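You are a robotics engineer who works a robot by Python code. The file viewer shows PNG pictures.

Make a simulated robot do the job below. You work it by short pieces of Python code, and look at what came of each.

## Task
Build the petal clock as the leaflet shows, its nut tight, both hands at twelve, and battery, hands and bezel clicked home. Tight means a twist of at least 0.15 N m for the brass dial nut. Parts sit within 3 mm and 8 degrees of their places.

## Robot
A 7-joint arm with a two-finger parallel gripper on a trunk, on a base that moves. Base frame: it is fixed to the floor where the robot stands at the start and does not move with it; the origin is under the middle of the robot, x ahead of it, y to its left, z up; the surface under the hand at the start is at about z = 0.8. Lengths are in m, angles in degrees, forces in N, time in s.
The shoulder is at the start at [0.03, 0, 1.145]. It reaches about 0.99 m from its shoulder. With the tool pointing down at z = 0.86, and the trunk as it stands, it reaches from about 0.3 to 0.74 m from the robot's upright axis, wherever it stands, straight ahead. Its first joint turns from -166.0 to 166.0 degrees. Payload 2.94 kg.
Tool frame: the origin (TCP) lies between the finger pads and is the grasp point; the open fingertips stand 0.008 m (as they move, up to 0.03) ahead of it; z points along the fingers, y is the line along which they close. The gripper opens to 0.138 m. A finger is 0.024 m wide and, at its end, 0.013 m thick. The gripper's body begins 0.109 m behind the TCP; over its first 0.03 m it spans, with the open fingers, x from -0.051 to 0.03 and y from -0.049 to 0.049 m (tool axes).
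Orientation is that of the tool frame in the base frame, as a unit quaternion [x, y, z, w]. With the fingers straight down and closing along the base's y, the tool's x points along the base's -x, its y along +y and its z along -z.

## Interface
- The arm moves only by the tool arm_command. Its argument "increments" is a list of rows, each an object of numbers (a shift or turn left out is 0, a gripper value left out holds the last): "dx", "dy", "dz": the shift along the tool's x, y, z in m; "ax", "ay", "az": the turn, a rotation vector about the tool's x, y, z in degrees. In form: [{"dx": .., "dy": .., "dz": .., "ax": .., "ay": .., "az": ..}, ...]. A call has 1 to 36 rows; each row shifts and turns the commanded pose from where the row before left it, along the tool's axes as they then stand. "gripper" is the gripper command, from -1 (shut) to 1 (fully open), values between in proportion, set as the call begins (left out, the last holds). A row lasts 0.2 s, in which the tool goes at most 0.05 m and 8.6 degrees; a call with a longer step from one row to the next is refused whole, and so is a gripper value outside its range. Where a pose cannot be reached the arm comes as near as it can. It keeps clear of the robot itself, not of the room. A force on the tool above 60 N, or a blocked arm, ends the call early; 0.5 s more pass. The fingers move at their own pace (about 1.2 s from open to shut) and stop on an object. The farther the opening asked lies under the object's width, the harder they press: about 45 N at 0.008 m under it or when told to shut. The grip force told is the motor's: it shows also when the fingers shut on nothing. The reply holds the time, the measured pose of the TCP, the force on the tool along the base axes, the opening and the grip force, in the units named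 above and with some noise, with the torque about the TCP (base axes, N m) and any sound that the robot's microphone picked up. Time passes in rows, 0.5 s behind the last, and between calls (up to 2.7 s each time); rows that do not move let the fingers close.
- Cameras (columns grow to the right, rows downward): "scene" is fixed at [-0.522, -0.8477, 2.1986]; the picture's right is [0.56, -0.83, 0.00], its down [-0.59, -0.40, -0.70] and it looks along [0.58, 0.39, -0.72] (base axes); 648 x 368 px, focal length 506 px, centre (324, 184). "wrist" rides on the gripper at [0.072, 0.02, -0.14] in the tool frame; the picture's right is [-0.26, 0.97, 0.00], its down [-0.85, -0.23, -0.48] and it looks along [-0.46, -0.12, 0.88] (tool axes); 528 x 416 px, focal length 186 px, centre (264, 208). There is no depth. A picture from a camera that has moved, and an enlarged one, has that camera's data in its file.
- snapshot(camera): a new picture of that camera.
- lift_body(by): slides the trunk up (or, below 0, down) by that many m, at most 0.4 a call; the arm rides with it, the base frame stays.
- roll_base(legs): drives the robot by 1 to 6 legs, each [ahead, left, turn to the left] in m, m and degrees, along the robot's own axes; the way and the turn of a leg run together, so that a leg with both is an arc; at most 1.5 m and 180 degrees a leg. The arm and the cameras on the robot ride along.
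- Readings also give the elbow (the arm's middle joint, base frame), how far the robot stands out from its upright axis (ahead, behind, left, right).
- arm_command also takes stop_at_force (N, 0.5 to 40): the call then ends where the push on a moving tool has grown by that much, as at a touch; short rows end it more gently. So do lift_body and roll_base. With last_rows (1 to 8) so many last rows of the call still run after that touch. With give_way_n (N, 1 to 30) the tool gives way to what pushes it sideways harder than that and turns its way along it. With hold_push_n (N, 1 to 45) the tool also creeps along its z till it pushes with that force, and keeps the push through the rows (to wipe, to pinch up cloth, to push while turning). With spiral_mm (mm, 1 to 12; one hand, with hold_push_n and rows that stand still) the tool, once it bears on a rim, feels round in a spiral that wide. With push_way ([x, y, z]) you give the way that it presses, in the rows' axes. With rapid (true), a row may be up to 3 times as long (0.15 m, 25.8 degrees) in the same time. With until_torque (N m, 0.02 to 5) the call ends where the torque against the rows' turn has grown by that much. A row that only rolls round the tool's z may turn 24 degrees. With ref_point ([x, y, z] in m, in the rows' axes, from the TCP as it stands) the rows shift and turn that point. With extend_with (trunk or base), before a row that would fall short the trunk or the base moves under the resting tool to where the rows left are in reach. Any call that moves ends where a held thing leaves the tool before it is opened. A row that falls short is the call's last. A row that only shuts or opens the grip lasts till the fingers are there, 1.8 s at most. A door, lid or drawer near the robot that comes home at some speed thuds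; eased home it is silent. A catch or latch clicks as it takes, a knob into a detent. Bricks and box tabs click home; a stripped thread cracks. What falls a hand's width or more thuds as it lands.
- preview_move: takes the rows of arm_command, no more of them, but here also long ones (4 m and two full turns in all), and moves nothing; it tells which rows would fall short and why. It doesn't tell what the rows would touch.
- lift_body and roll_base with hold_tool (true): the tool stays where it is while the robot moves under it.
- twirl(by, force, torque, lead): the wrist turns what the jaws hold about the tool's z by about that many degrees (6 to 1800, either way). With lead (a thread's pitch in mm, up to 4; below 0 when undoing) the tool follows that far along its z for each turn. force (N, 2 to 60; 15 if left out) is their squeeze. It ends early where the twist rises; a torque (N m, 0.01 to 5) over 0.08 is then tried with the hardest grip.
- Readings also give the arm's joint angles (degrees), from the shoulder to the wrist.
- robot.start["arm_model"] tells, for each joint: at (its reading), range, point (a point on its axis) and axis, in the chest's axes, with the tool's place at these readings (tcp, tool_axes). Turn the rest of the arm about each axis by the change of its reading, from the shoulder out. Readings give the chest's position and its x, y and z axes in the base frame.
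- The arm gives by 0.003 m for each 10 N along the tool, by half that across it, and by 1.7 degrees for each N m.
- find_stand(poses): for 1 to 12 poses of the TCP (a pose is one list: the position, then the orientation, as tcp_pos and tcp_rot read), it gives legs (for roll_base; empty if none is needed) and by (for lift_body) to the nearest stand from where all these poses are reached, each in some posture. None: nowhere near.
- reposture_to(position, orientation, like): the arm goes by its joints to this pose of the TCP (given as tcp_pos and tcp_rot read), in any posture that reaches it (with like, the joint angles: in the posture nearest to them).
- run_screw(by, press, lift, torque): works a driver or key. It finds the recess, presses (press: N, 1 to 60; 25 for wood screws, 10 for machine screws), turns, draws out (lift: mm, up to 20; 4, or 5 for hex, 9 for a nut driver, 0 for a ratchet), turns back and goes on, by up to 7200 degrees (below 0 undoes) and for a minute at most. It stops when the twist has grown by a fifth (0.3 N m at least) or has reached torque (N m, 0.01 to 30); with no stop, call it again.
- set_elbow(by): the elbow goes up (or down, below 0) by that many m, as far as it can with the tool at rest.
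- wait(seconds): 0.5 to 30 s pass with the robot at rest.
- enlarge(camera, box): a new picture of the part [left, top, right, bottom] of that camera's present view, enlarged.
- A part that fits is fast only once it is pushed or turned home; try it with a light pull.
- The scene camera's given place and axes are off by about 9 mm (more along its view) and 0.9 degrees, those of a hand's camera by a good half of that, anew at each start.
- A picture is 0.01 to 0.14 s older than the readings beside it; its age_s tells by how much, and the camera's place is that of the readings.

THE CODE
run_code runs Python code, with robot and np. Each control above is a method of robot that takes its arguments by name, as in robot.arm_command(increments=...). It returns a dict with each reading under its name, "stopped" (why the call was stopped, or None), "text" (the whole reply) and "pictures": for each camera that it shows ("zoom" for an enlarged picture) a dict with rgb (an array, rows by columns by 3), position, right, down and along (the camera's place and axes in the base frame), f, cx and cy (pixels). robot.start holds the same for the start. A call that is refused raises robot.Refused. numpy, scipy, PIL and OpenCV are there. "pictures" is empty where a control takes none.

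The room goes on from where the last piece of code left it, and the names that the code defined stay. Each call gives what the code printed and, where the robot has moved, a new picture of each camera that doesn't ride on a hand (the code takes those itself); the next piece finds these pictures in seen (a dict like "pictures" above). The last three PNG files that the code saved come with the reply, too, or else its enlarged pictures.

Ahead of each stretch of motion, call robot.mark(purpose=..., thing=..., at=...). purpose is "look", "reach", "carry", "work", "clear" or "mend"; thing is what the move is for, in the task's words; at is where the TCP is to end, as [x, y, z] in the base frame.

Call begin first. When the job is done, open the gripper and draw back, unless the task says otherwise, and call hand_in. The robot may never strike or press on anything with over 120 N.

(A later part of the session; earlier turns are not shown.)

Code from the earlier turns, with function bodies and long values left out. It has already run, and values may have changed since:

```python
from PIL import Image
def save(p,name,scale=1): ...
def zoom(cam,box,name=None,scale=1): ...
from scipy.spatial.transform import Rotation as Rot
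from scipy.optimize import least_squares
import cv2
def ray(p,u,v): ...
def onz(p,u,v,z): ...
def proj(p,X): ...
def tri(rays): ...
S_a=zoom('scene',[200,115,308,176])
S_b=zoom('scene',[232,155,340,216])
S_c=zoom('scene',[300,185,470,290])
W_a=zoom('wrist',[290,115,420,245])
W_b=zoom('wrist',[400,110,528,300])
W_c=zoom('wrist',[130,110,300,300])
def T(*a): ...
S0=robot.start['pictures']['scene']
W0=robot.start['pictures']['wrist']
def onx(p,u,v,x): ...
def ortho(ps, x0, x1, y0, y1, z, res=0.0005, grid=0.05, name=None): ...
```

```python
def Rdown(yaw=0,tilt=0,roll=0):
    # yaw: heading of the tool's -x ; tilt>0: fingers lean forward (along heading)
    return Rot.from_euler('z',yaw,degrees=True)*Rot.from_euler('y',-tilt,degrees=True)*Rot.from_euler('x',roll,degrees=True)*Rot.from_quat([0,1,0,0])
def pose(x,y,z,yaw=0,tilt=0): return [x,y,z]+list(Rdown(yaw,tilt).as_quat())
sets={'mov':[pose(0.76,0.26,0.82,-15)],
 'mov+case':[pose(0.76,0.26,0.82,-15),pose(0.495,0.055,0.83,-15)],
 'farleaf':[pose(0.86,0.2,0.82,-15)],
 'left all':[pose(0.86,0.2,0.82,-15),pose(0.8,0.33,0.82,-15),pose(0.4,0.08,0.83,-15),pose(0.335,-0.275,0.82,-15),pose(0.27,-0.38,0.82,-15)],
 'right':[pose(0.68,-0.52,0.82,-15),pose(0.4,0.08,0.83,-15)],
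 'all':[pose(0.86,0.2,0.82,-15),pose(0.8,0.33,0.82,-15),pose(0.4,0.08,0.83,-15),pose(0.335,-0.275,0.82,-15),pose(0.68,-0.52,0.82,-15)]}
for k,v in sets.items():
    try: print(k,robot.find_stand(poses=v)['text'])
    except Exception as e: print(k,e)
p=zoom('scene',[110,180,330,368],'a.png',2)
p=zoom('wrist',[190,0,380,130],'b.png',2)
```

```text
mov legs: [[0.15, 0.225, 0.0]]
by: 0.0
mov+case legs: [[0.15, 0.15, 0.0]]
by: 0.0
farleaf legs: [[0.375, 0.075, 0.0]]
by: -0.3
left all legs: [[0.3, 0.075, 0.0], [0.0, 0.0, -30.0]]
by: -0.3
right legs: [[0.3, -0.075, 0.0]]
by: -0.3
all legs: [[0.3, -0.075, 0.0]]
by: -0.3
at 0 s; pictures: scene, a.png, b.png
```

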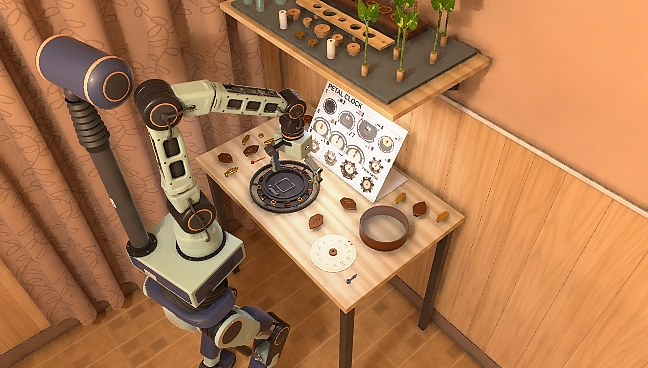

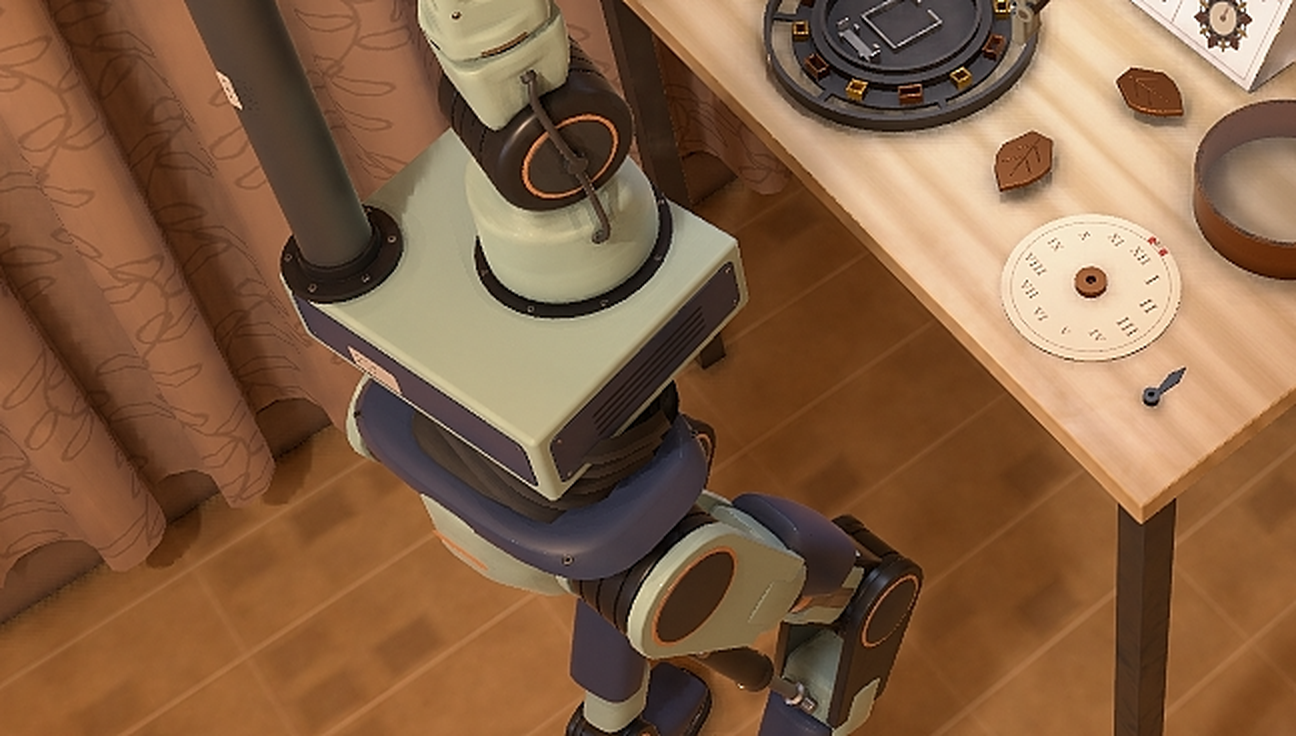

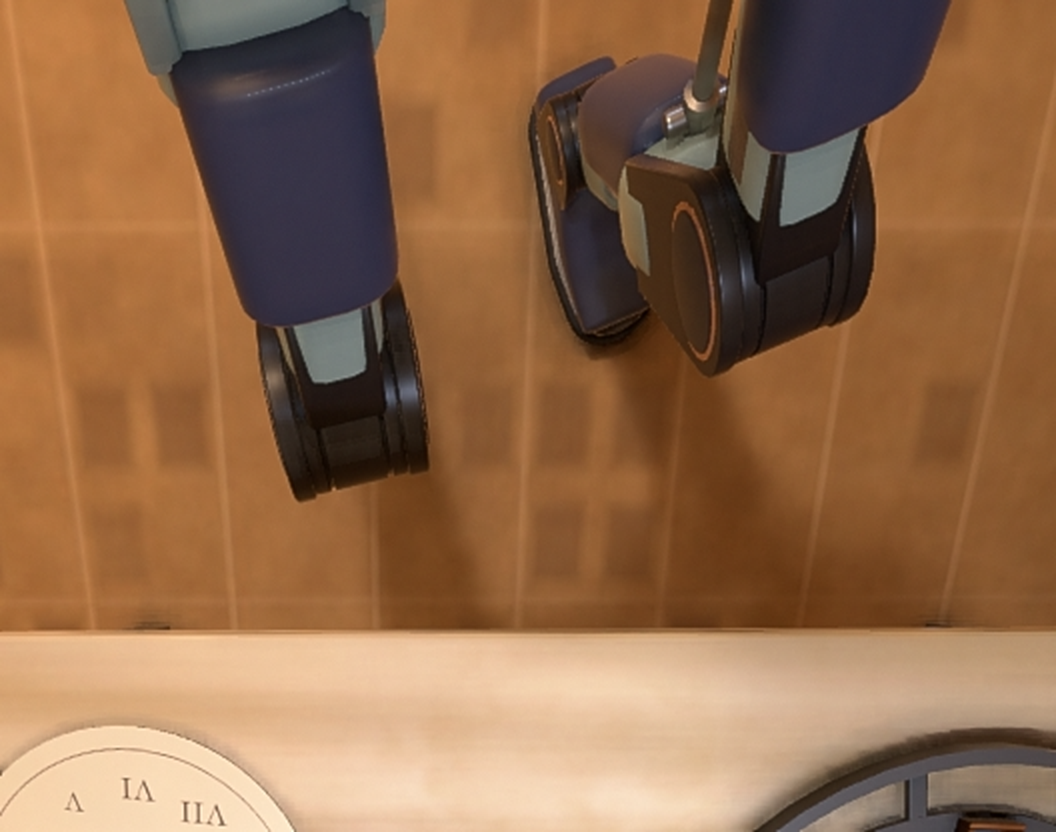

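```python
for i in range(4):
    r=robot.snapshot(camera='wrist'); p=r['pictures']['wrist']; print(list(r.keys()) if i==0 else '', r['text'][:200], p['position'],p['along'])
pz=zoom('scene',[110,180,330,368])
for z in (0.92,0.96):
    print(z,[onz(pz,u/2,v/2,z) for u,v in ((738,243),(540,445),(283,265))])
print('leg foot',onz(pz,712/2,365/2,0.0), 'curtain',[onz(pz,u/2,v/2,0.02) for u,v in ((770,190),(260,500),(130,570))])
def rows_between(p0,R0,p1,R1,n):
    rows=[];Rr=R0;pp=np.array(p0,float)
    rv=(R0.inv()*R1).as_rotvec()
    for i in range(1,n+1):
        pn=np.array(p0)+(np.array(p1)-np.array(p0))*i/n; Rn=R0*Rot.from_rotvec(rv*i/n)
        d=Rr.inv().apply(pn-pp); a=np.degrees((Rr.inv()*Rn).as_rotvec())
        rows.append(dict(dx=float(d[0]),dy=float(d[1]),dz=float(d[2]),ax=float(a[0]),ay=float(a[1]),az=float(a[2]))); Rr=Rn;pp=pn
    return rows
p0=np.array(robot.start['tcp_pos']);R0=Rot.from_quat(robot.start['tcp_rot'])
for tgt in ([0.26,0,0.835],[0.22,0,0.835],[0.72,0,0.835],[0.76,0,0.835],[0.2,-0.15,0.835]):
    print(tgt,robot.preview_move(increments=rows_between(p0,R0,tgt,Rdown(0),12))['text'])
```

```text
['stopped', 'text', 'taken', 'pictures'] taken [ 0.2468 -0.1278  1.249 ] [ 0.46   -0.1237 -0.8793]
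 taken [ 0.2468 -0.1278  1.249 ] [ 0.46   -0.1237 -0.8793]
 taken [ 0.2468 -0.1278  1.249 ] [ 0.46   -0.1237 -0.8793]
 taken [ 0.2468 -0.1278  1.249 ] [ 0.46   -0.1237 -0.8793]
0.92 [array([ 0.1503, -0.0759,  0.92  ]), array([-0.0771, -0.0784,  0.92  ]), array([-0.0732,  0.2115,  0.92  ])]
0.96 [array([ 0.1293, -0.1001,  0.96  ]), array([-0.0911, -0.1025,  0.96  ]), array([-0.0872,  0.1783,  0.96  ])]
leg foot [0.4599 0.3745 0.    ] curtain [array([0.7211, 0.4919, 0.02  ]), array([-0.0172,  0.6938,  0.02  ]), array([-0.1695,  0.7475,  0.02  ])]
[0.26, 0, 0.835] would fall short: row 8, 9, 10, 11, 12 (row 8: joint 4 at its end (1 is at the shoulder); short by 0.016 m and 0.0 degrees; the last pose is in reach with the trunk moved by -0.2 m; with extend_with the robot looks for a place from which the rows are in reach)
[0.22, 0, 0.835] would fall short: row 7, 8, 9, 10, 11, 12 (row 7: joint 4 at its end (1 is at the shoulder); short by 0.025 m and 0.0 degrees; the last pose is in reach with the trunk moved by -0.25 m; with extend_with the robot looks for a place from which the rows are in reach)
[0.72, 0, 0.835] every row is in reach
[0.76, 0, 0.835] would fall short: row 12 (row 12: the arm is stretched; short by 0.02 m and 0.0 degrees; no clear posture reaches the last pose from here; it does with the base 0.1 m ahead and 0.0 to the left; it does with the tool turned by [0.0, -15.0, 0.0] degrees about the base axes; with extend_with the robot looks for a place from which the rows are in reach)
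[0.2, -0.15, 0.835] would fall short: row 8, 9, 10, 11, 12 (row 8: joint 4 at its end (1 is at the shoulder); short by 0.01 m and 0.0 degrees; the last pose is in reach with the trunk moved by -0.2 m; with extend_with the robot looks for a place from which the rows are in reach)
at 0 s; pictures: scene, 036_zoom.png
```

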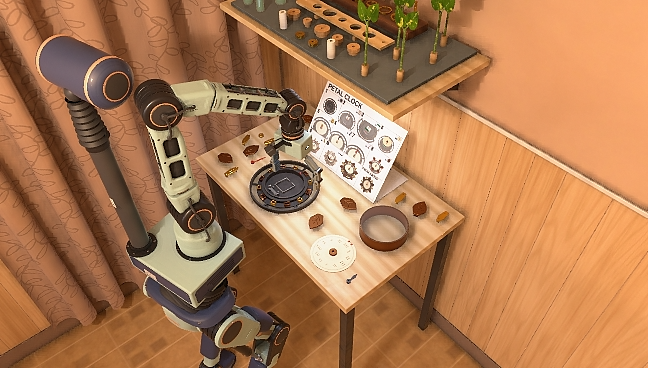

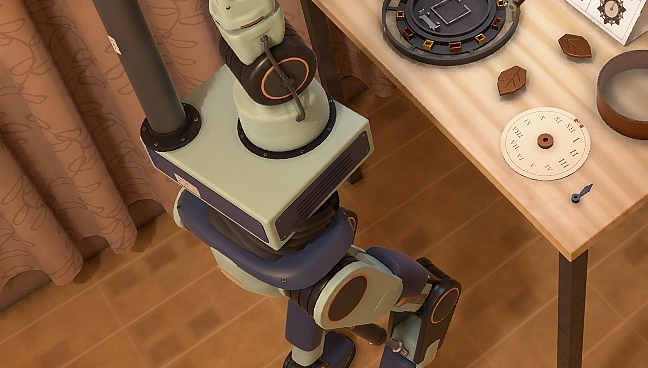

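```python
FL=zoom('wrist',[125,205,213,274],'a.png',2)
FR=zoom('wrist',[330,160,418,229],'b.png',2)
print({k:v for k,v in FL.items() if k!='rgb'},{k:v for k,v in FR.items() if k!='rgb'})
def tiles(cam='wrist',k=2):
    W,H=(528,416) if cam=='wrist' else (648,368)
    return [zoom(cam,[i*W/k,j*H/k,(i+1)*W/k,(j+1)*H/k]) for j in range(k) for i in range(k)]
def big(cam='wrist',k=3,box=None):
    # a k-times enlarged picture of the whole view, put together from tiles
    W,H=(528,416) if cam=='wrist' else (648,368)
    ts=tiles(cam,k); rgb=np.vstack([np.hstack([ts[j*k+i]['rgb'] for i in range(k)]) for j in range(k)])
    p=dict(ts[0]); p['rgb']=rgb; return p
B0=big('wrist',3); print(B0['rgb'].shape,B0['f'],B0['cx'],B0['cy'])
SB0=big('scene',3)
save(B0,'c.png')
```

```text
{'position': array([ 0.2468, -0.1278,  1.249 ]), 'right': array([0.2625, 0.965 , 0.0016]), 'down': array([ 0.8483, -0.2316,  0.4763]), 'along': array([ 0.46  , -0.1237, -0.8793]), 'f': 1117.1, 'cx': 834.0, 'cy': 19.0, 'age_s': 0.036} {'position': array([ 0.2468, -0.1278,  1.249 ]), 'right': array([0.2625, 0.965 , 0.0016]), 'down': array([ 0.8483, -0.2316,  0.4763]), 'along': array([ 0.46  , -0.1237, -0.8793]), 'f': 1117.1, 'cx': -396.0, 'cy': 289.0, 'age_s': 0.036}
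(1248, 1584, 3) 558.4 791.8 623.9
at 0 s; pictures: a.png, b.png, c.png
```

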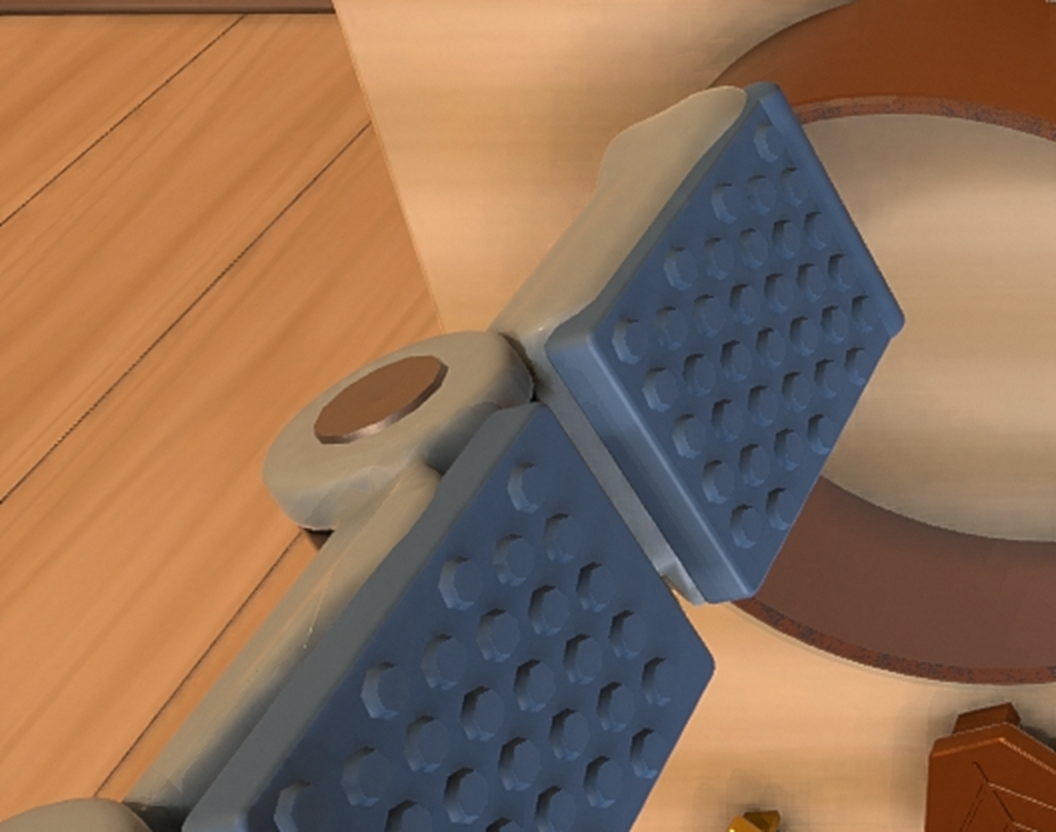

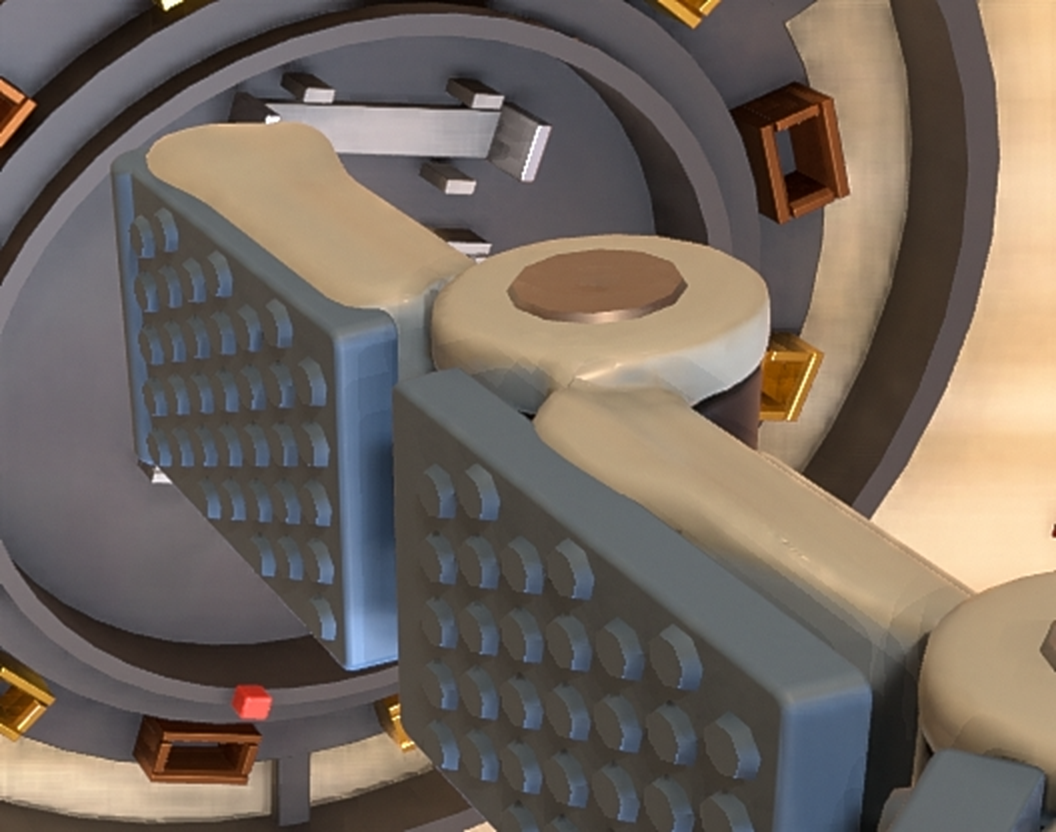

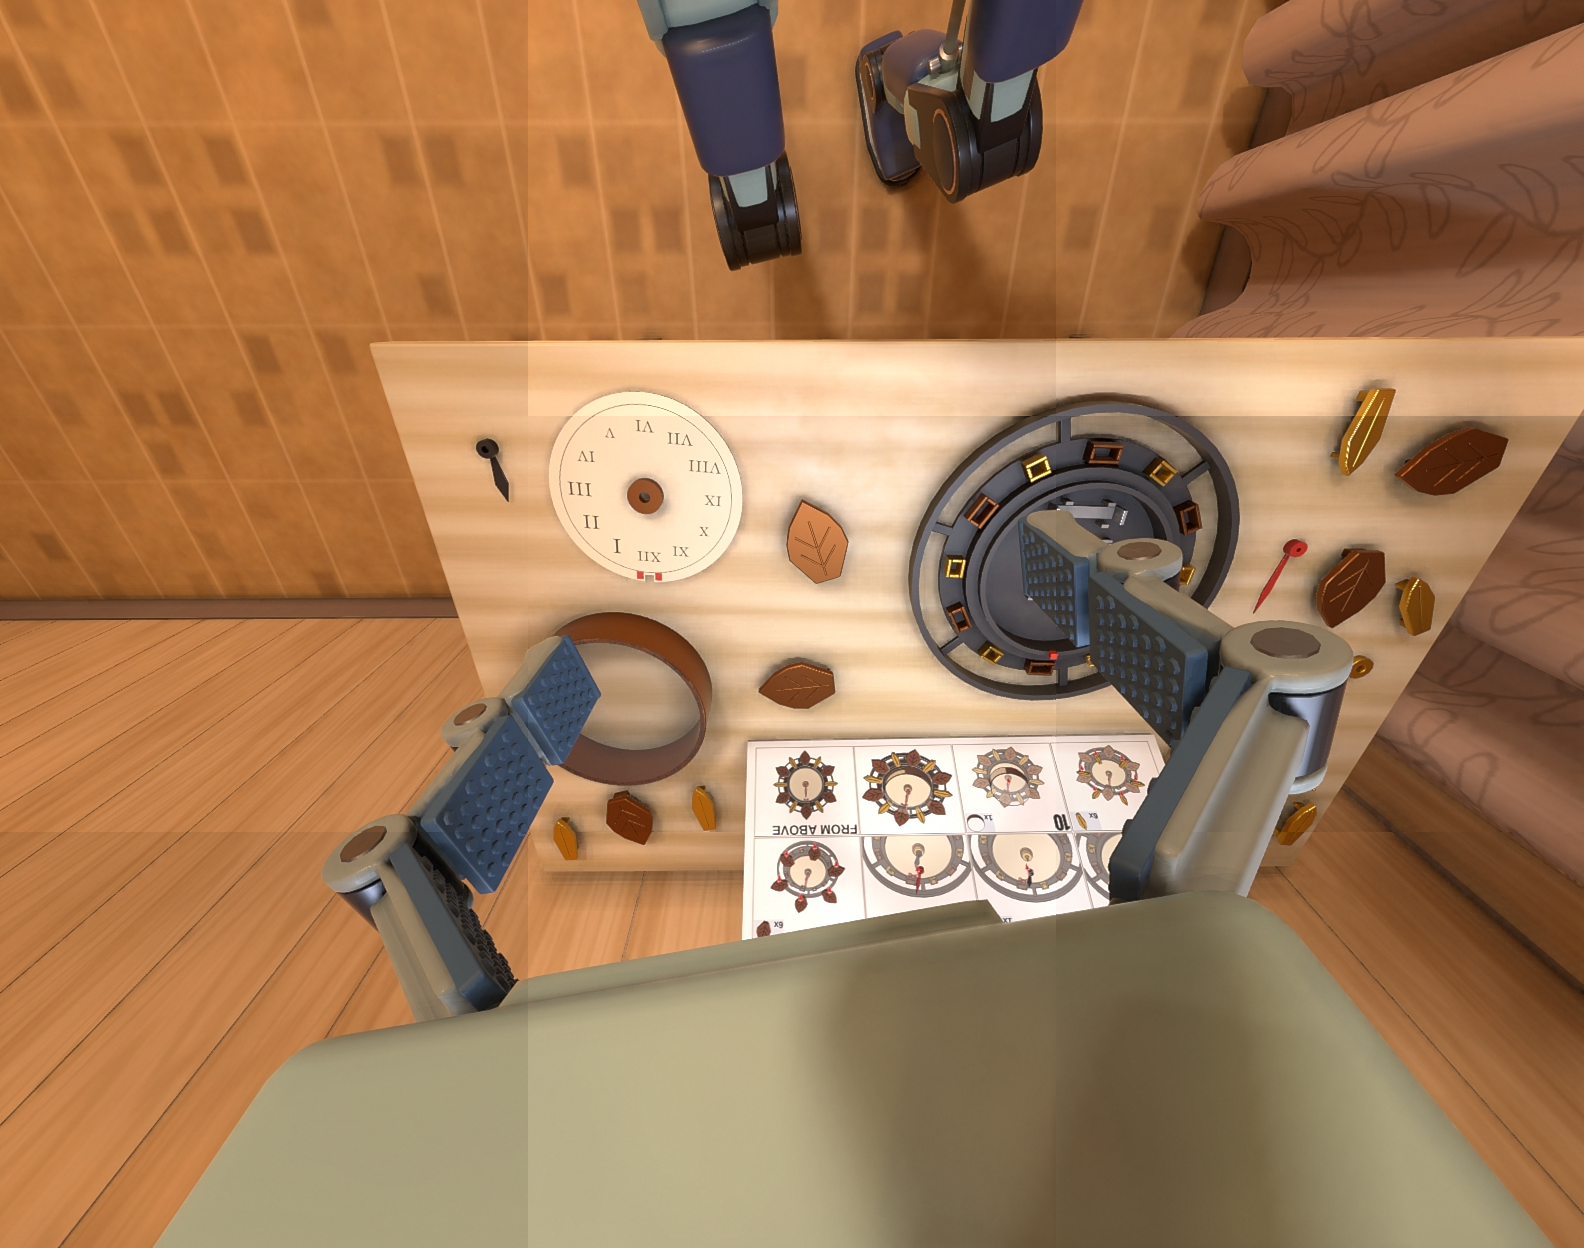

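```python
def camR(p): return np.stack([p['right'],p['down'],p['along']],1)
def orth(M):
    U,_,V=np.linalg.svd(M); return U@V
Rt=Rot.from_quat(robot.start['tcp_rot']); pt=np.array(robot.start['tcp_pos'])
print(Rt.inv().apply(W0['position']-pt)); print(Rt.inv().as_matrix()@camR(W0))
Rm0=orth(Rt.inv().as_matrix()@camR(W0)); tm0=np.array([0.072,0.02,-0.14])
def toolcam(p,Rm,tm):
    q=dict(p); q['position']=tm; q['right'],q['down'],q['along']=Rm.T; return q
L=[(776,86),(904,320),(585,338),(755,595)]; Rr=[(113,165),(137,462),(335,335),(345,668)]
for P,pts,y in ((FL,L,-0.069),(FR,Rr,0.069)):
    q=toolcam(P,Rm0,tm0)
    for u,v in pts:
        o,d=ray(q,u/2,v/2); print(o+d*(y-o[1])/d[1])
def res(x):
    Rm=Rot.from_rotvec(x[:3]).as_matrix()@Rm0; tm=tm0+x[3:6]; w,z0,z1=x[6:9]; out=[]
    for P,pts,y in ((FL,L,-0.069),(FR,Rr,0.069)):
        X=np.array([[w,y,z0],[-w,y,z0],[w,y,z1],[-w,y,z1]])
        out+=list((proj(toolcam(P,Rm,tm),X)-np.array(pts)/2).ravel()/1.5)
    return np.r_[out,x[:3]/0.006,x[3:6]/0.003,(z0-0.008)/0.001]
s=least_squares(res,np.r_[np.zeros(6),0.012,0.008,-0.03]); print(np.degrees(s.x[:3]),s.x[3:],res(s.x))
```

```text
[ 0.073   0.0181 -0.1412]
[[-0.2606 -0.8488 -0.4602]
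 [ 0.9655 -0.2299 -0.1228]
 [-0.0016 -0.4763  0.8793]]
[ 0.0071 -0.069   0.0108]
[-0.0163 -0.069   0.0114]
[ 0.0079 -0.069  -0.0232]
[-0.0156 -0.069  -0.0221]
[0.0075 0.069  0.0124]
[-0.0164  0.069   0.0123]
[ 0.0091  0.069  -0.0229]
[-0.0135  0.069  -0.0228]
[-0.4414  0.8014  0.2445] [ 0.0017 -0.0009 -0.0038  0.0115  0.0084 -0.0249] [-0.7036 -0.5165 -1.8987  0.4484  2.5496 -1.3529 -0.6387  1.545   0.9639 -0.5403  1.4714 -3.4261 -1.7489  0.9077 -0.0819  2.313  -1.284   2.3312  0.7114
  0.5713 -0.2983 -1.2738  0.4246]
at 0 s; pictures: none, as the robot has not moved
```

```python
import time, pickle
def big(cam='wrist',k=3,box=None):
    W,H=(528,416) if cam=='wrist' else (648,368)
    box=box or [0,0,W,H]
    base=None; out=None
    nx=int(np.ceil((box[2]-box[0])*k/W-1e-6)); ny=int(np.ceil((box[3]-box[1])*k/H-1e-6))
    f0={'wrist':186.183,'scene':505.53}[cam]
    ow,oh=int(round((box[2]-box[0])*k)),int(round((box[3]-box[1])*k))
    out=np.zeros((oh,ow,3),np.uint8); F=f0*k; CX=(W/2-box[0])*k; CY=(H/2-box[1])*k
    for j in range(ny):
        for i in range(nx):
            l=min(box[0]+i*W/k,W-W/k); t=min(box[1]+j*H/k,H-H/k)
            p=zoom(cam,[l,t,l+W/k,t+H/k]); s=F/p['f']
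            M=np.array([[s,0,CX-s*p['cx']+0.5*s-0.5],[0,s,CY-s*p['cy']+0.5*s-0.5]])
            im=cv2.warpAffine(np.asarray(p['rgb']).astype(np.uint8),M,(ow,oh),flags=cv2.INTER_LINEAR,borderMode=cv2.BORDER_REPLICATE)
            m=cv2.warpAffine(np.ones((H,W),np.uint8),M,(ow,oh),flags=cv2.INTER_NEAREST)>0
            out[m]=im[m]
    q=dict(p); q.update(rgb=out,f=F,cx=CX,cy=CY); return q
VIEWS=[]; LAST=robot.start
def brief(r,extra=True):
    global LAST; LAST=r
    known=('t:','tcp_pos','tcp_rot','ft_force','torque:','opening','gripper_force','joint angles','elbow','trunk travel','robot x','stands out','chest')
    other=[l for l in r['text'].split('\n') if not l.startswith(known)]
    R=Rot.from_quat(r['tcp_rot']); e=(R*Rot.from_quat([0,1,0,0]).inv()).as_euler('ZYX',degrees=True)
    print('t',r['t'],'p',r['tcp_pos'],'ypr',np.round(e,2),'F',r['ft_force'],'T',r['torque'],'open',r['opening'],'gf',r['gripper_force'],'| stop:',r['stopped'],'|',' / '.join(other))
    return r
def view(tag,k=3):
    p=big('wrist',k); p['tag']=tag; p['rd']={a:b for a,b in LAST.items() if a!='pictures'}; VIEWS.append(p); return p
t0=time.time(); V0=view('start'); print(time.time()-t0)
UD=np.array([np.cos(np.radians(-13.5)),np.sin(np.radians(-13.5))]); VD=np.array([-UD[1],UD[0]])
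def leg_to(x,y,h,cur=None):
    cx,cy,ch=cur or LAST['robot x, y, heading']; th=np.radians(h-ch); a=np.radians(ch)+th/2
    d=np.array([[np.cos(a),np.sin(a)],[-np.sin(a),np.cos(a)]])@np.array([x-cx,y-cy])
    if abs(th)>1e-6: d=d*(th/2)/np.sin(th/2)
    return [float(d[0]),float(d[1]),float(h-ch)]
robot.mark(purpose='reach',thing='clock movement',at=[0.76,0.26,0.85])
r=brief(robot.lift_body(by=-0.1)); print(r['text']); V1=view('lowered')
st=0.10*UD+0.25*VD; print(st,leg_to(*st,-13.5))
r=brief(robot.roll_base(legs=[leg_to(*st,-13.5)])); print(r['text']); V2=view('standL')
save(V2,'a.png')
```

```text
5.912141561508179
t 1.8 p [0.3193, -0.1458, 1.009] ypr [-0.11  0.    0.  ] F [0.7, -0.3, 0.3] T [-0.03, 0.0, 0.0] open 0.138 gf 0.0 | stop: None | 
t: 1.8
tcp_pos: [0.3193, -0.1458, 1.009]
tcp_rot: [0.001, 1.0, 0.0, 0.0]
ft_force: [0.7, -0.3, 0.3]
torque: [-0.03, 0.0, 0.0]
opening: 0.138
gripper_force: 0.0
joint angles: [17.7, -6.1, -8.5, 122.9, -1.0, 63.1, -25.7]
elbow: [0.025, 0.0006, 1.4091]
trunk travel left (down, up): [-0.265, 0.188]
robot x, y, heading: [-0.0003, -0.0018, -0.1]
stands out: [0.37, 0.283, 0.283, 0.283]
chest position: [-0.0, 0.0006, 1.0468]
chest axes: [[1.0, 0.0, -0.0001], [0.0, 1.0, 0.0], [0.0001, 0.0, 1.0]]
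[0.1556 0.2197] [0.12886299570159473, 0.2389927509709614, -13.4]
t 4.5 p [0.4294, 0.0026, 1.0093] ypr [-13.89   0.     0.  ] F [-0.7, -0.3, 0.2] T [0.02, 0.01, -0.01] open 0.138 gf 0.0 | stop: None | 
t: 4.5
tcp_pos: [0.4294, 0.0026, 1.0093]
tcp_rot: [0.121, 0.993, 0.0, 0.0]
ft_force: [-0.7, -0.3, 0.2]
torque: [0.02, 0.01, -0.01]
opening: 0.138
gripper_force: 0.0
joint angles: [17.7, -6.0, -8.5, 122.9, -1.0, 63.1, -25.7]
elbow: [0.1779, 0.2125, 1.4077]
trunk travel left (down, up): [-0.267, 0.187]
robot x, y, heading: [0.1564, 0.2212, -13.9]
stands out: [0.37, 0.283, 0.283, 0.283]
chest position: [0.1542, 0.2218, 1.0458]
chest axes: [[0.9712, -0.2383, 0.0002], [0.2383, 0.9712, 0.0002], [-0.0003, -0.0002, 1.0]]
at 5 s; pictures: scene, a.png
```

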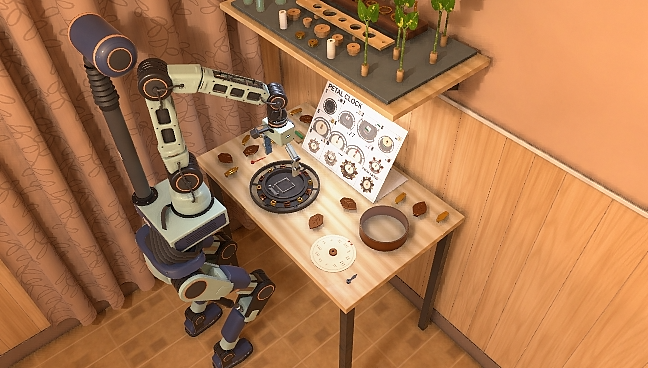

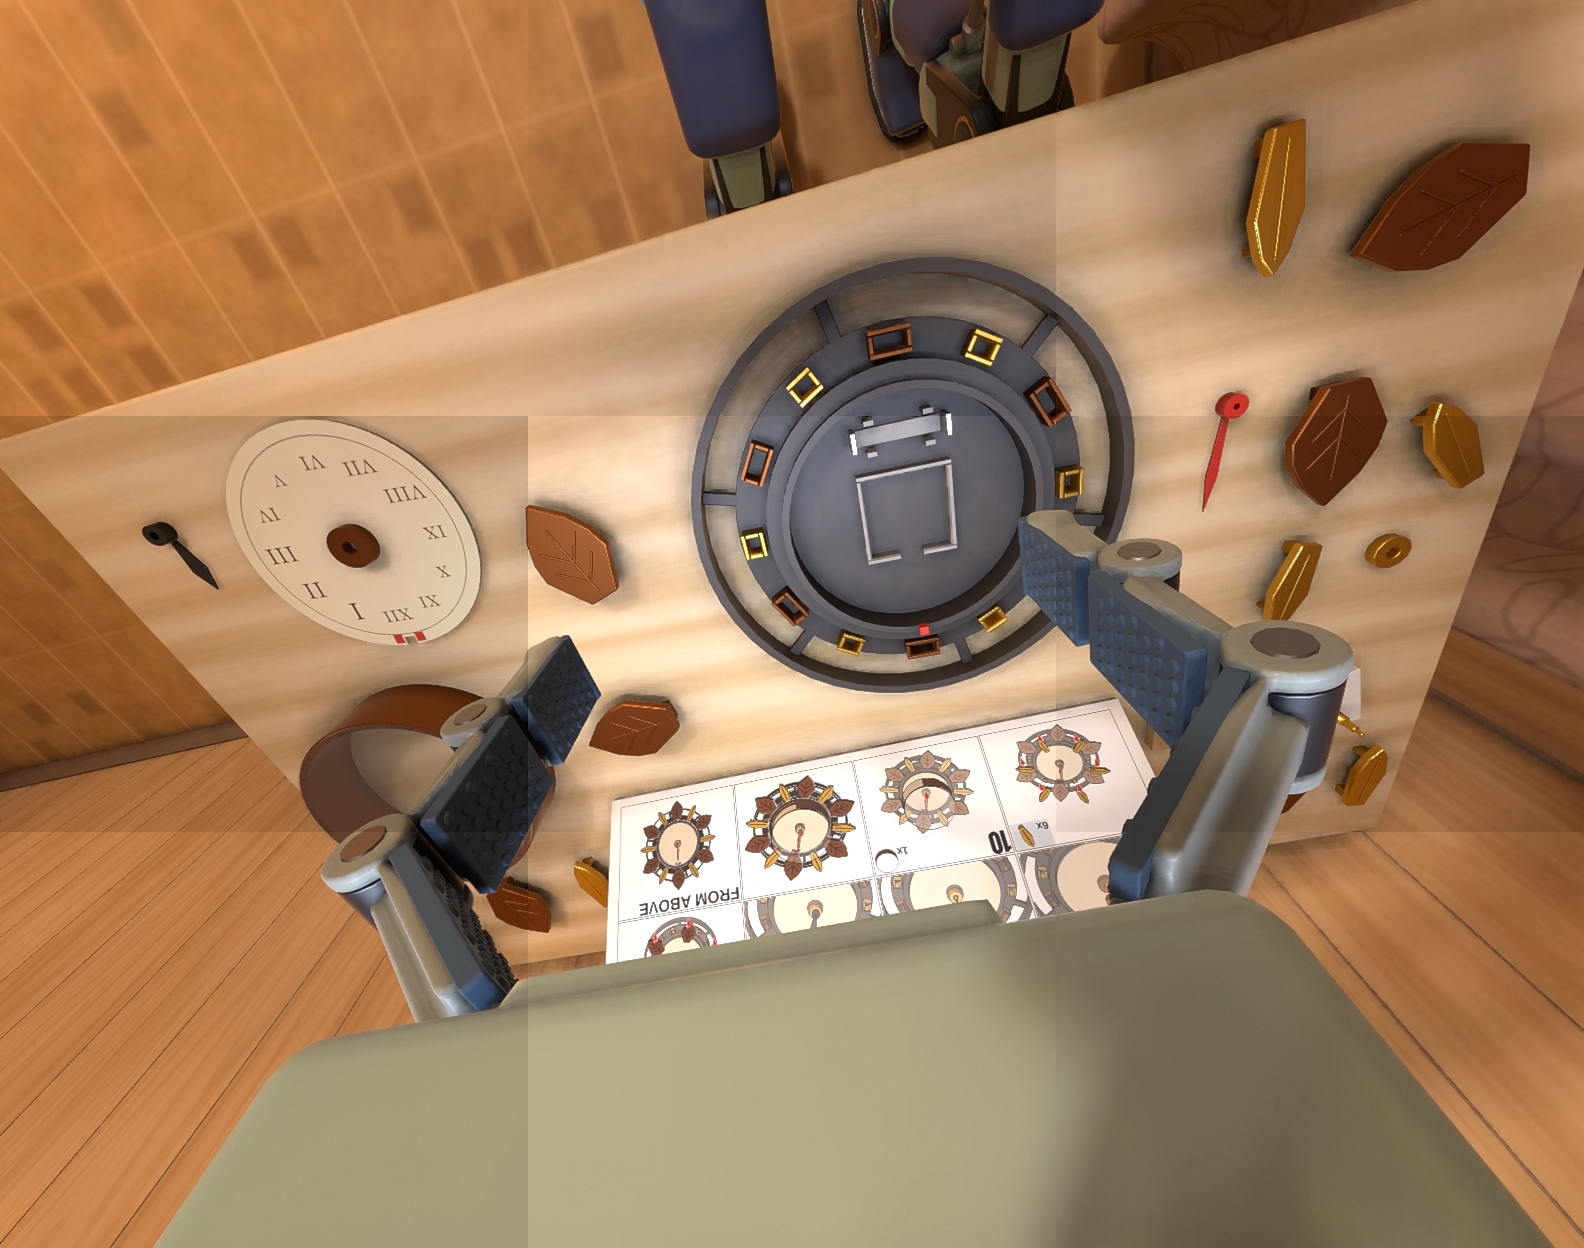

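```python
for V in VIEWS:
    Rt=Rot.from_quat(V['rd']['tcp_rot']); pt=np.array(V['rd']['tcp_pos'])
    print(V['tag'],V['position'],Rt.inv().apply(V['position']-pt),np.degrees(Rot.from_matrix(Rt.inv().as_matrix()@orth(camR(V))@Rm0.T).as_rotvec()))
C2=big('wrist',6,[225,80,385,235]); save(C2,'a.png',1.3)
p=zoom('scene',[250,95,330,150],'b.png',2)
p=zoom('wrist',[400,190,488,280],'c.png',2)
```

```text
start [ 0.2468 -0.1278  1.249 ] [ 0.073   0.0181 -0.1412] [-0.  0.  0.]
lowered [ 0.2489 -0.1263  1.1474] [ 0.0704  0.0194 -0.1384] [ 0.092   0.1088 -0.1669]
standL [0.3634 0.0389 1.1481] [ 0.0728  0.0194 -0.1388] [0.1175 0.036  0.0063]
at 5 s; pictures: a.png, b.png, c.png
```

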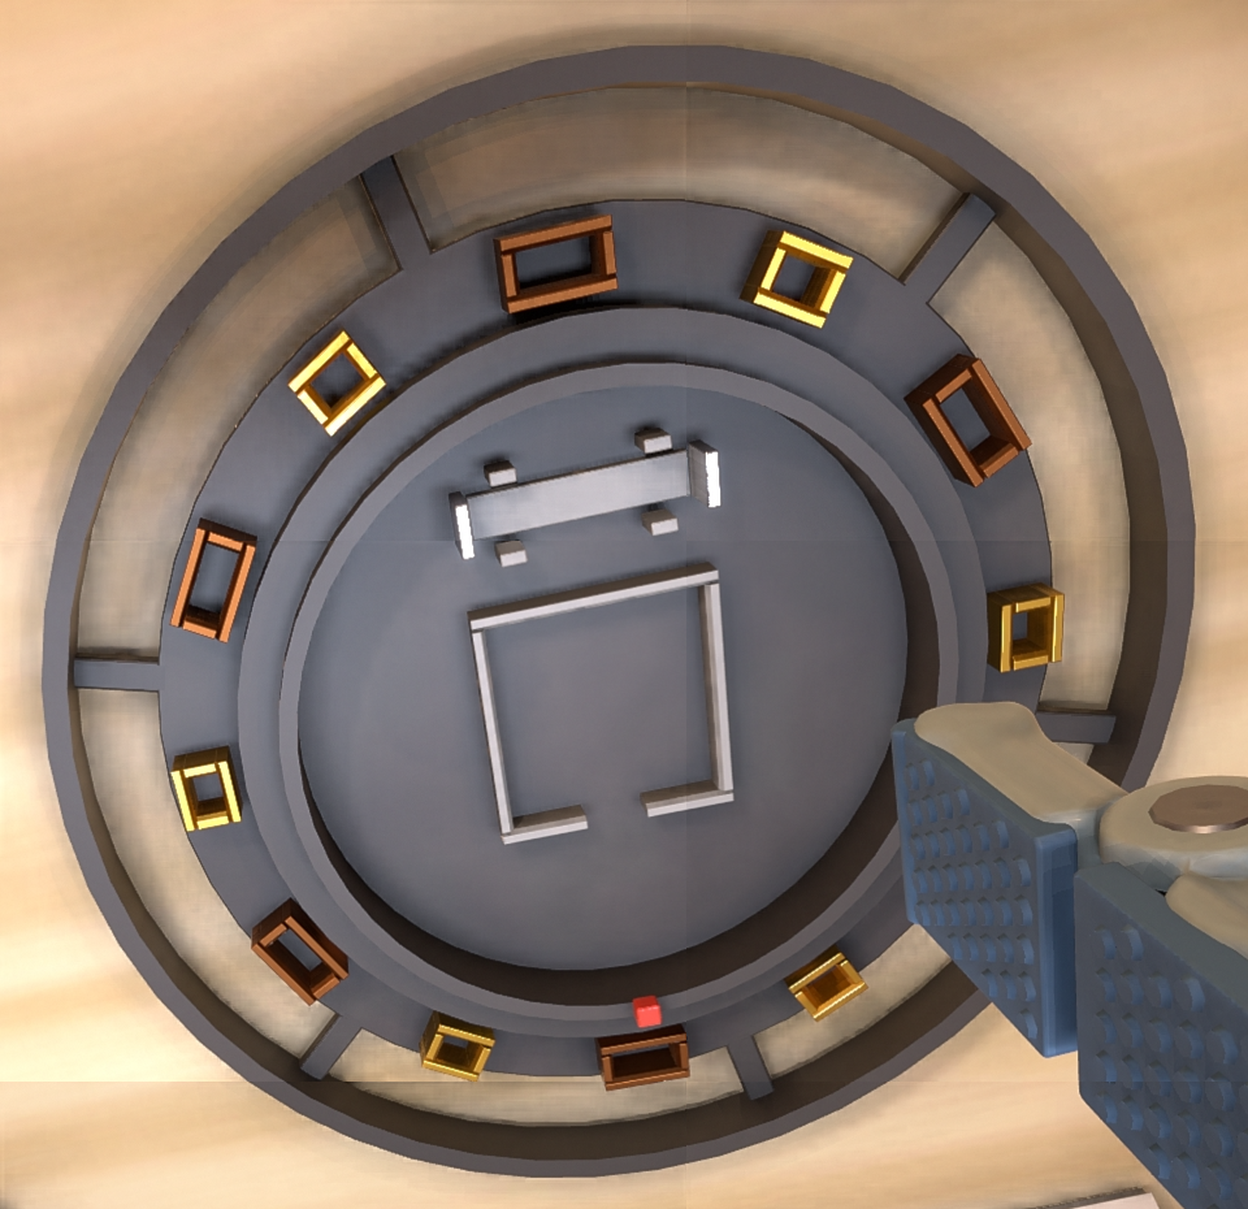

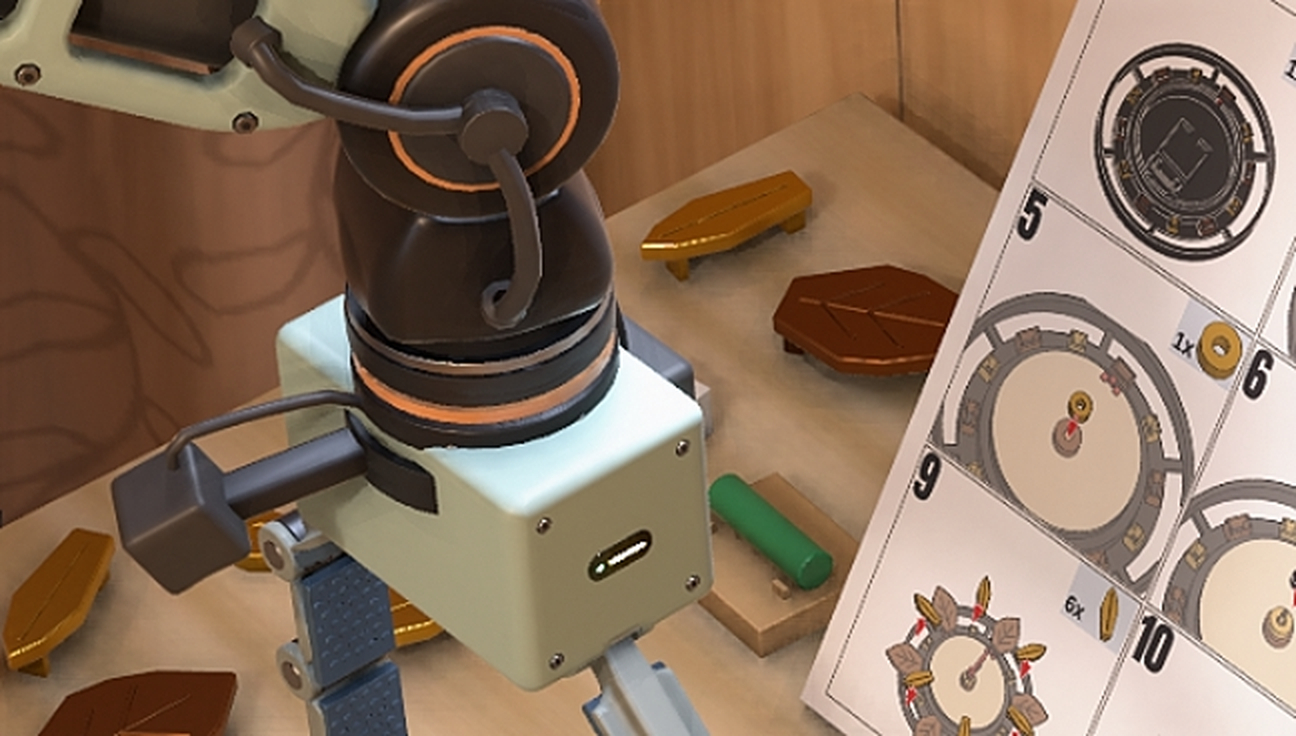

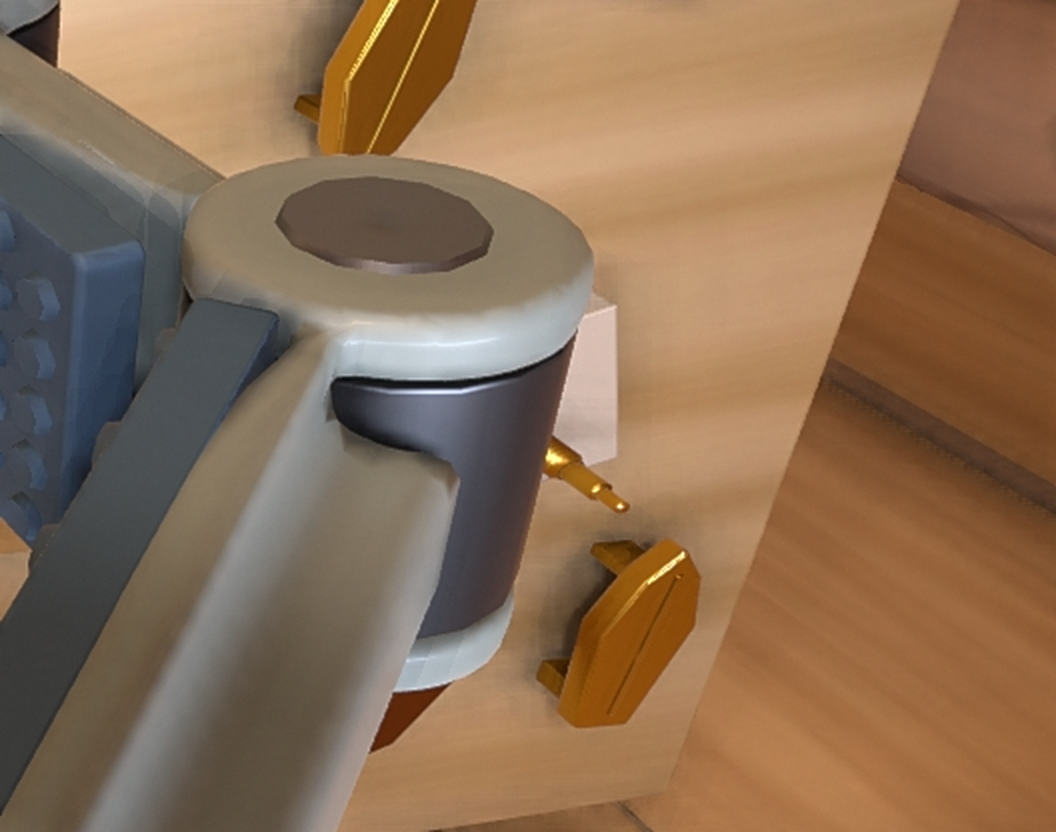

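```python
MOUNT=dict(R=Rot.from_rotvec(s.x[:3]).as_matrix()@Rm0,t=tm0+s.x[3:6])
def tcp_of(V):
    return np.array(V['rd']['tcp_pos'],float),Rot.from_quat(V['rd']['tcp_rot']).as_matrix()
def cal(V,d=None):
    pt,Rt=tcp_of(V); d=V.get('adj') if d is None else d
    if d is not None: Rt=Rot.from_rotvec(d[:3]).as_matrix()@Rt; pt=pt+d[3:6]
    q=dict(V); q['position']=pt+Rt@MOUNT['t']; q['right'],q['down'],q['along']=(Rt@MOUNT['R']).T; return q
sift=cv2.SIFT_create(nfeatures=6000,contrastThreshold=0.015)
OX=(0.15,0.95,-0.62,0.5); ORES=0.0005
def feats(V,z=0.805):
    q=cal(V); o=ortho(q,*OX,z,res=ORES,grid=0); g=cv2.cvtColor(o,cv2.COLOR_RGB2GRAY)
    kp,de=sift.detectAndCompute(g,(cv2.erode((g>0).astype(np.uint8),np.ones((15,15)))*255).astype(np.uint8))
    ij=np.array([k.pt for k in kp]); X=np.stack([OX[1]-ij[:,1]*ORES,OX[3]-ij[:,0]*ORES,np.full(len(ij),z)],1)
    V['ft']=dict(X=X,de=de,uv=proj(q,X),sz=np.array([k.size for k in kp]))
def match(A,B,maxd=0.03):
    a,b=A['ft'],B['ft']; m=cv2.BFMatcher().knnMatch(a['de'],b['de'],k=2); out=[]
    for x,y in m:
        if x.distance<0.7*y.distance and np.linalg.norm(a['X'][x.queryIdx]-b['X'][x.trainIdx])<maxd and a['sz'][x.queryIdx]<16: out.append((x.queryIdx,x.trainIdx))
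    out=np.array(out).reshape(-1,2); return a['uv'][out[:,0]],b['uv'][out[:,1]]
def rays(q,uv):
    d=np.array(q['along'])+np.outer((uv[:,0]-q['cx'])/q['f'],q['right'])+np.outer((uv[:,1]-q['cy'])/q['f'],q['down'])
    return d/np.linalg.norm(d,axis=1,keepdims=True)
def pair_err(qa,qb,ua,ub):
    da,db=rays(qa,ua),rays(qb,ub); b=qb['position']-qa['position']
    na=np.cross(b,da); nb=np.cross(b,db)
    e=(np.cross(da,db)@b)/np.sqrt((na**2).sum(1)+(nb**2).sum(1))
    n=np.cross(da,db); t=(np.cross(b,db)*n).sum(1)/(n**2).sum(1)
    return e*558.5,qa['position']+da*t[:,None]
for V in VIEWS: feats(V)
PAIRS={}
for i in range(3):
    for j in range(i+1,3):
        PAIRS[i,j]=match(VIEWS[i],VIEWS[j]); e,X=pair_err(cal(VIEWS[i]),cal(VIEWS[j]),*PAIRS[i,j]); print(i,j,len(e),np.percentile(np.abs(e),[25,50,75]),np.percentile(X[:,2],[10,25,50,75,90]))
def finger_res(Rm,tm,w,z0,z1):
    out=[]
    for P,pts,y in ((FL,L,-0.069),(FR,Rr,0.069)):
        X=np.array([[w,y,z0],[-w,y,z0],[w,y,z1],[-w,y,z1]])
        out+=list((proj(toolcam(P,Rm,tm),X)-np.array(pts)/2).ravel()/2.5)
    return np.r_[out,(z0-0.008)/0.001]
def BA(idx,verbose=True,sp=0.0004,sr=0.0008):
    n=len(idx); prs=[(i,j) for (i,j) in PAIRS if i in idx and j in idx and len(PAIRS[i,j][0])>5]
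    def setx(x):
        MOUNT['R']=Rot.from_rotvec(x[:3]).as_matrix()@Rm0; MOUNT['t']=tm0+x[3:6]
        return {i:cal(VIEWS[i],x[9+6*k:15+6*k]) for k,i in enumerate(idx)}
    def f(x):
        Q=setx(x); out=[]
        for i,j in prs:
            e,_=pair_err(Q[i],Q[j],*PAIRS[i,j]); e=e/0.5
            out.append(np.sign(e)*np.sqrt(np.log1p(e**2))*min(1,np.sqrt(150/len(e))))
        a=x[9:].reshape(-1,6)
        return np.concatenate(out+[finger_res(MOUNT['R'],MOUNT['t'],*x[6:9]),x[:3]/0.008,x[3:6]/0.004,(a[:,:3]/sr).ravel(),(a[:,3:]/sp).ravel()])
    x0=np.r_[Rot.from_matrix(MOUNT['R']@Rm0.T).as_rotvec(),MOUNT['t']-tm0,0.0115,0.008,-0.025,np.concatenate([VIEWS[i].get('adj',np.zeros(6)) for i in idx])]
    s=least_squares(f,x0,x_scale=0.001); Q=setx(s.x)
    for k,i in enumerate(idx): VIEWS[i]['adj']=s.x[9+6*k:15+6*k]
    cov=np.linalg.inv(s.jac.T@s.jac); sd=np.sqrt(np.diag(cov))
    print('mount rot',np.degrees(s.x[:3]),'+-',np.degrees(sd[:3]),'t',MOUNT['t'],'+-',sd[3:6],'pad',s.x[6:9])
    if verbose:
        for i in idx: print(i,VIEWS[i]['tag'],np.degrees(VIEWS[i]['adj'][:3]),VIEWS[i]['adj'][3:]*1000)
        for i,j in prs:
            e,X=pair_err(Q[i],Q[j],*PAIRS[i,j]); g=np.abs(e)<1; print(i,j,len(e),np.percentile(np.abs(e),[50,75]),np.percentile(X[g,2],[10,25,50,75,90]) if g.any() else '')
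        print('finger',finger_res(MOUNT['R'],MOUNT['t'],*s.x[6:9]))
BA([0,1,2])
```

```text
0 1 340 [0.276  0.4889 0.978 ] [0.806  0.8153 0.8261 0.8473 0.8582]
0 2 184 [2.6979 3.2629 3.4787] [0.7963 0.7987 0.8189 0.8371 0.8472]
1 2 155 [1.2759 1.8223 2.1749] [0.7959 0.7978 0.8185 0.8374 0.8441]
mount rot [-0.3099 -0.3046  0.4046] +- [0.1453 0.1705 0.101 ] t [ 0.0762  0.0197 -0.1422] +- [0.0004 0.0005 0.0011] pad [ 0.0116  0.0081 -0.0246]
0 start [ 0.0043 -0.0339 -0.008 ] [ 0.0521 -0.0151  0.3933]
1 lowered [ 0.0198 -0.0251 -0.002 ] [ 0.4057 -0.0701  0.1207]
2 standL [-0.0069  0.0449 -0.0077] [-0.4577  0.0852 -0.514 ]
0 1 340 [0.1211 0.2555] [0.8016 0.8136 0.8249 0.8482 0.8584]
0 2 184 [0.0831 0.1834] [0.8011 0.8017 0.8273 0.8451 0.8551]
1 2 155 [0.1101 0.2005] [0.8007 0.8013 0.8285 0.8465 0.8534]
finger [-1.3781 -0.2166 -1.297   0.1973  1.775  -0.0048  0.6656  1.0518  1.0944 -1.3274  1.1659 -2.7414 -1.2321  0.8701 -0.6317  1.5034  0.1384]
at 5 s; pictures: none, as the robot has not moved
```

```python
SB0=None
SB=big('scene',6,[190,75,475,315]); SB['tag']='scene'
def feats_q(q,z=0.805):
    o=ortho(q,*OX,z,res=ORES,grid=0); g=cv2.cvtColor(o,cv2.COLOR_RGB2GRAY)
    kp,de=sift.detectAndCompute(g,(cv2.erode((g>0).astype(np.uint8),np.ones((15,15)))*255).astype(np.uint8))
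    ij=np.array([k.pt for k in kp]); X=np.stack([OX[1]-ij[:,1]*ORES,OX[3]-ij[:,0]*ORES,np.full(len(ij),z)],1)
    q['ft']=dict(X=X,de=de,uv=proj(q,X),sz=np.array([k.size for k in kp]))
feats_q(SB)
SM={i:match(VIEWS[i],SB,0.05) for i in range(3)}; print({i:len(v[0]) for i,v in SM.items()})
SC=dict(x=np.zeros(6))
Rs0=orth(camR(S0)); ps0=np.array(S0['position'])
def scal(p,x=None):
    x=SC['x'] if x is None else x
    q=dict(p); q['position']=ps0+x[3:]; q['right'],q['down'],q['along']=(Rot.from_rotvec(x[:3]).as_matrix()@Rs0).T; return q
def fs(x,sc):
    out=[]
    for i,(ua,ub) in SM.items():
        e,X=pair_err(cal(VIEWS[i]),scal(SB,x),ua,ub); e=e/sc; out.append(np.sign(e)*np.sqrt(np.log1p(e**2)))
    return np.concatenate(out+[x[:3]/0.012,x[3:]/0.008])
for sc in (10,3,1,0.4):
    s2=least_squares(fs,SC['x'],args=(sc,),x_scale=0.001); SC['x']=s2.x
print(np.degrees(s2.x[:3]),s2.x[3:])
for i,(ua,ub) in SM.items():
    e,X=pair_err(cal(VIEWS[i]),scal(SB),ua,ub); print(i,np.percentile(np.abs(e),[25,50,75]),np.percentile(X[np.abs(e)<1,2],[10,25,50,75,90]))
C2['rd']=V2['rd']; C2['adj']=V2['adj']
a=ortho(cal(C2),0.35,0.65,-0.1,0.2,0.82,res=0.0003,grid=0.02,name='a.png')
b=ortho(scal(SB),0.35,0.65,-0.1,0.2,0.82,res=0.0003,grid=0.02,name='b.png')
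```

```text
{0: 102, 1: 73, 2: 76}
[ 0.7481  0.5935 -0.0661] [ 0.001   0.0033 -0.0068]
0 [0.0279 0.0544 0.1168] [0.7999 0.8151 0.8408 0.8676 0.9087]
1 [0.0238 0.0536 0.123 ] [0.7999 0.8002 0.8163 0.8448 0.8537]
2 [0.0461 0.0975 1.4281] [0.8003 0.8004 0.8035 0.8251 0.8545]
at 5 s; pictures: a.png, b.png
```

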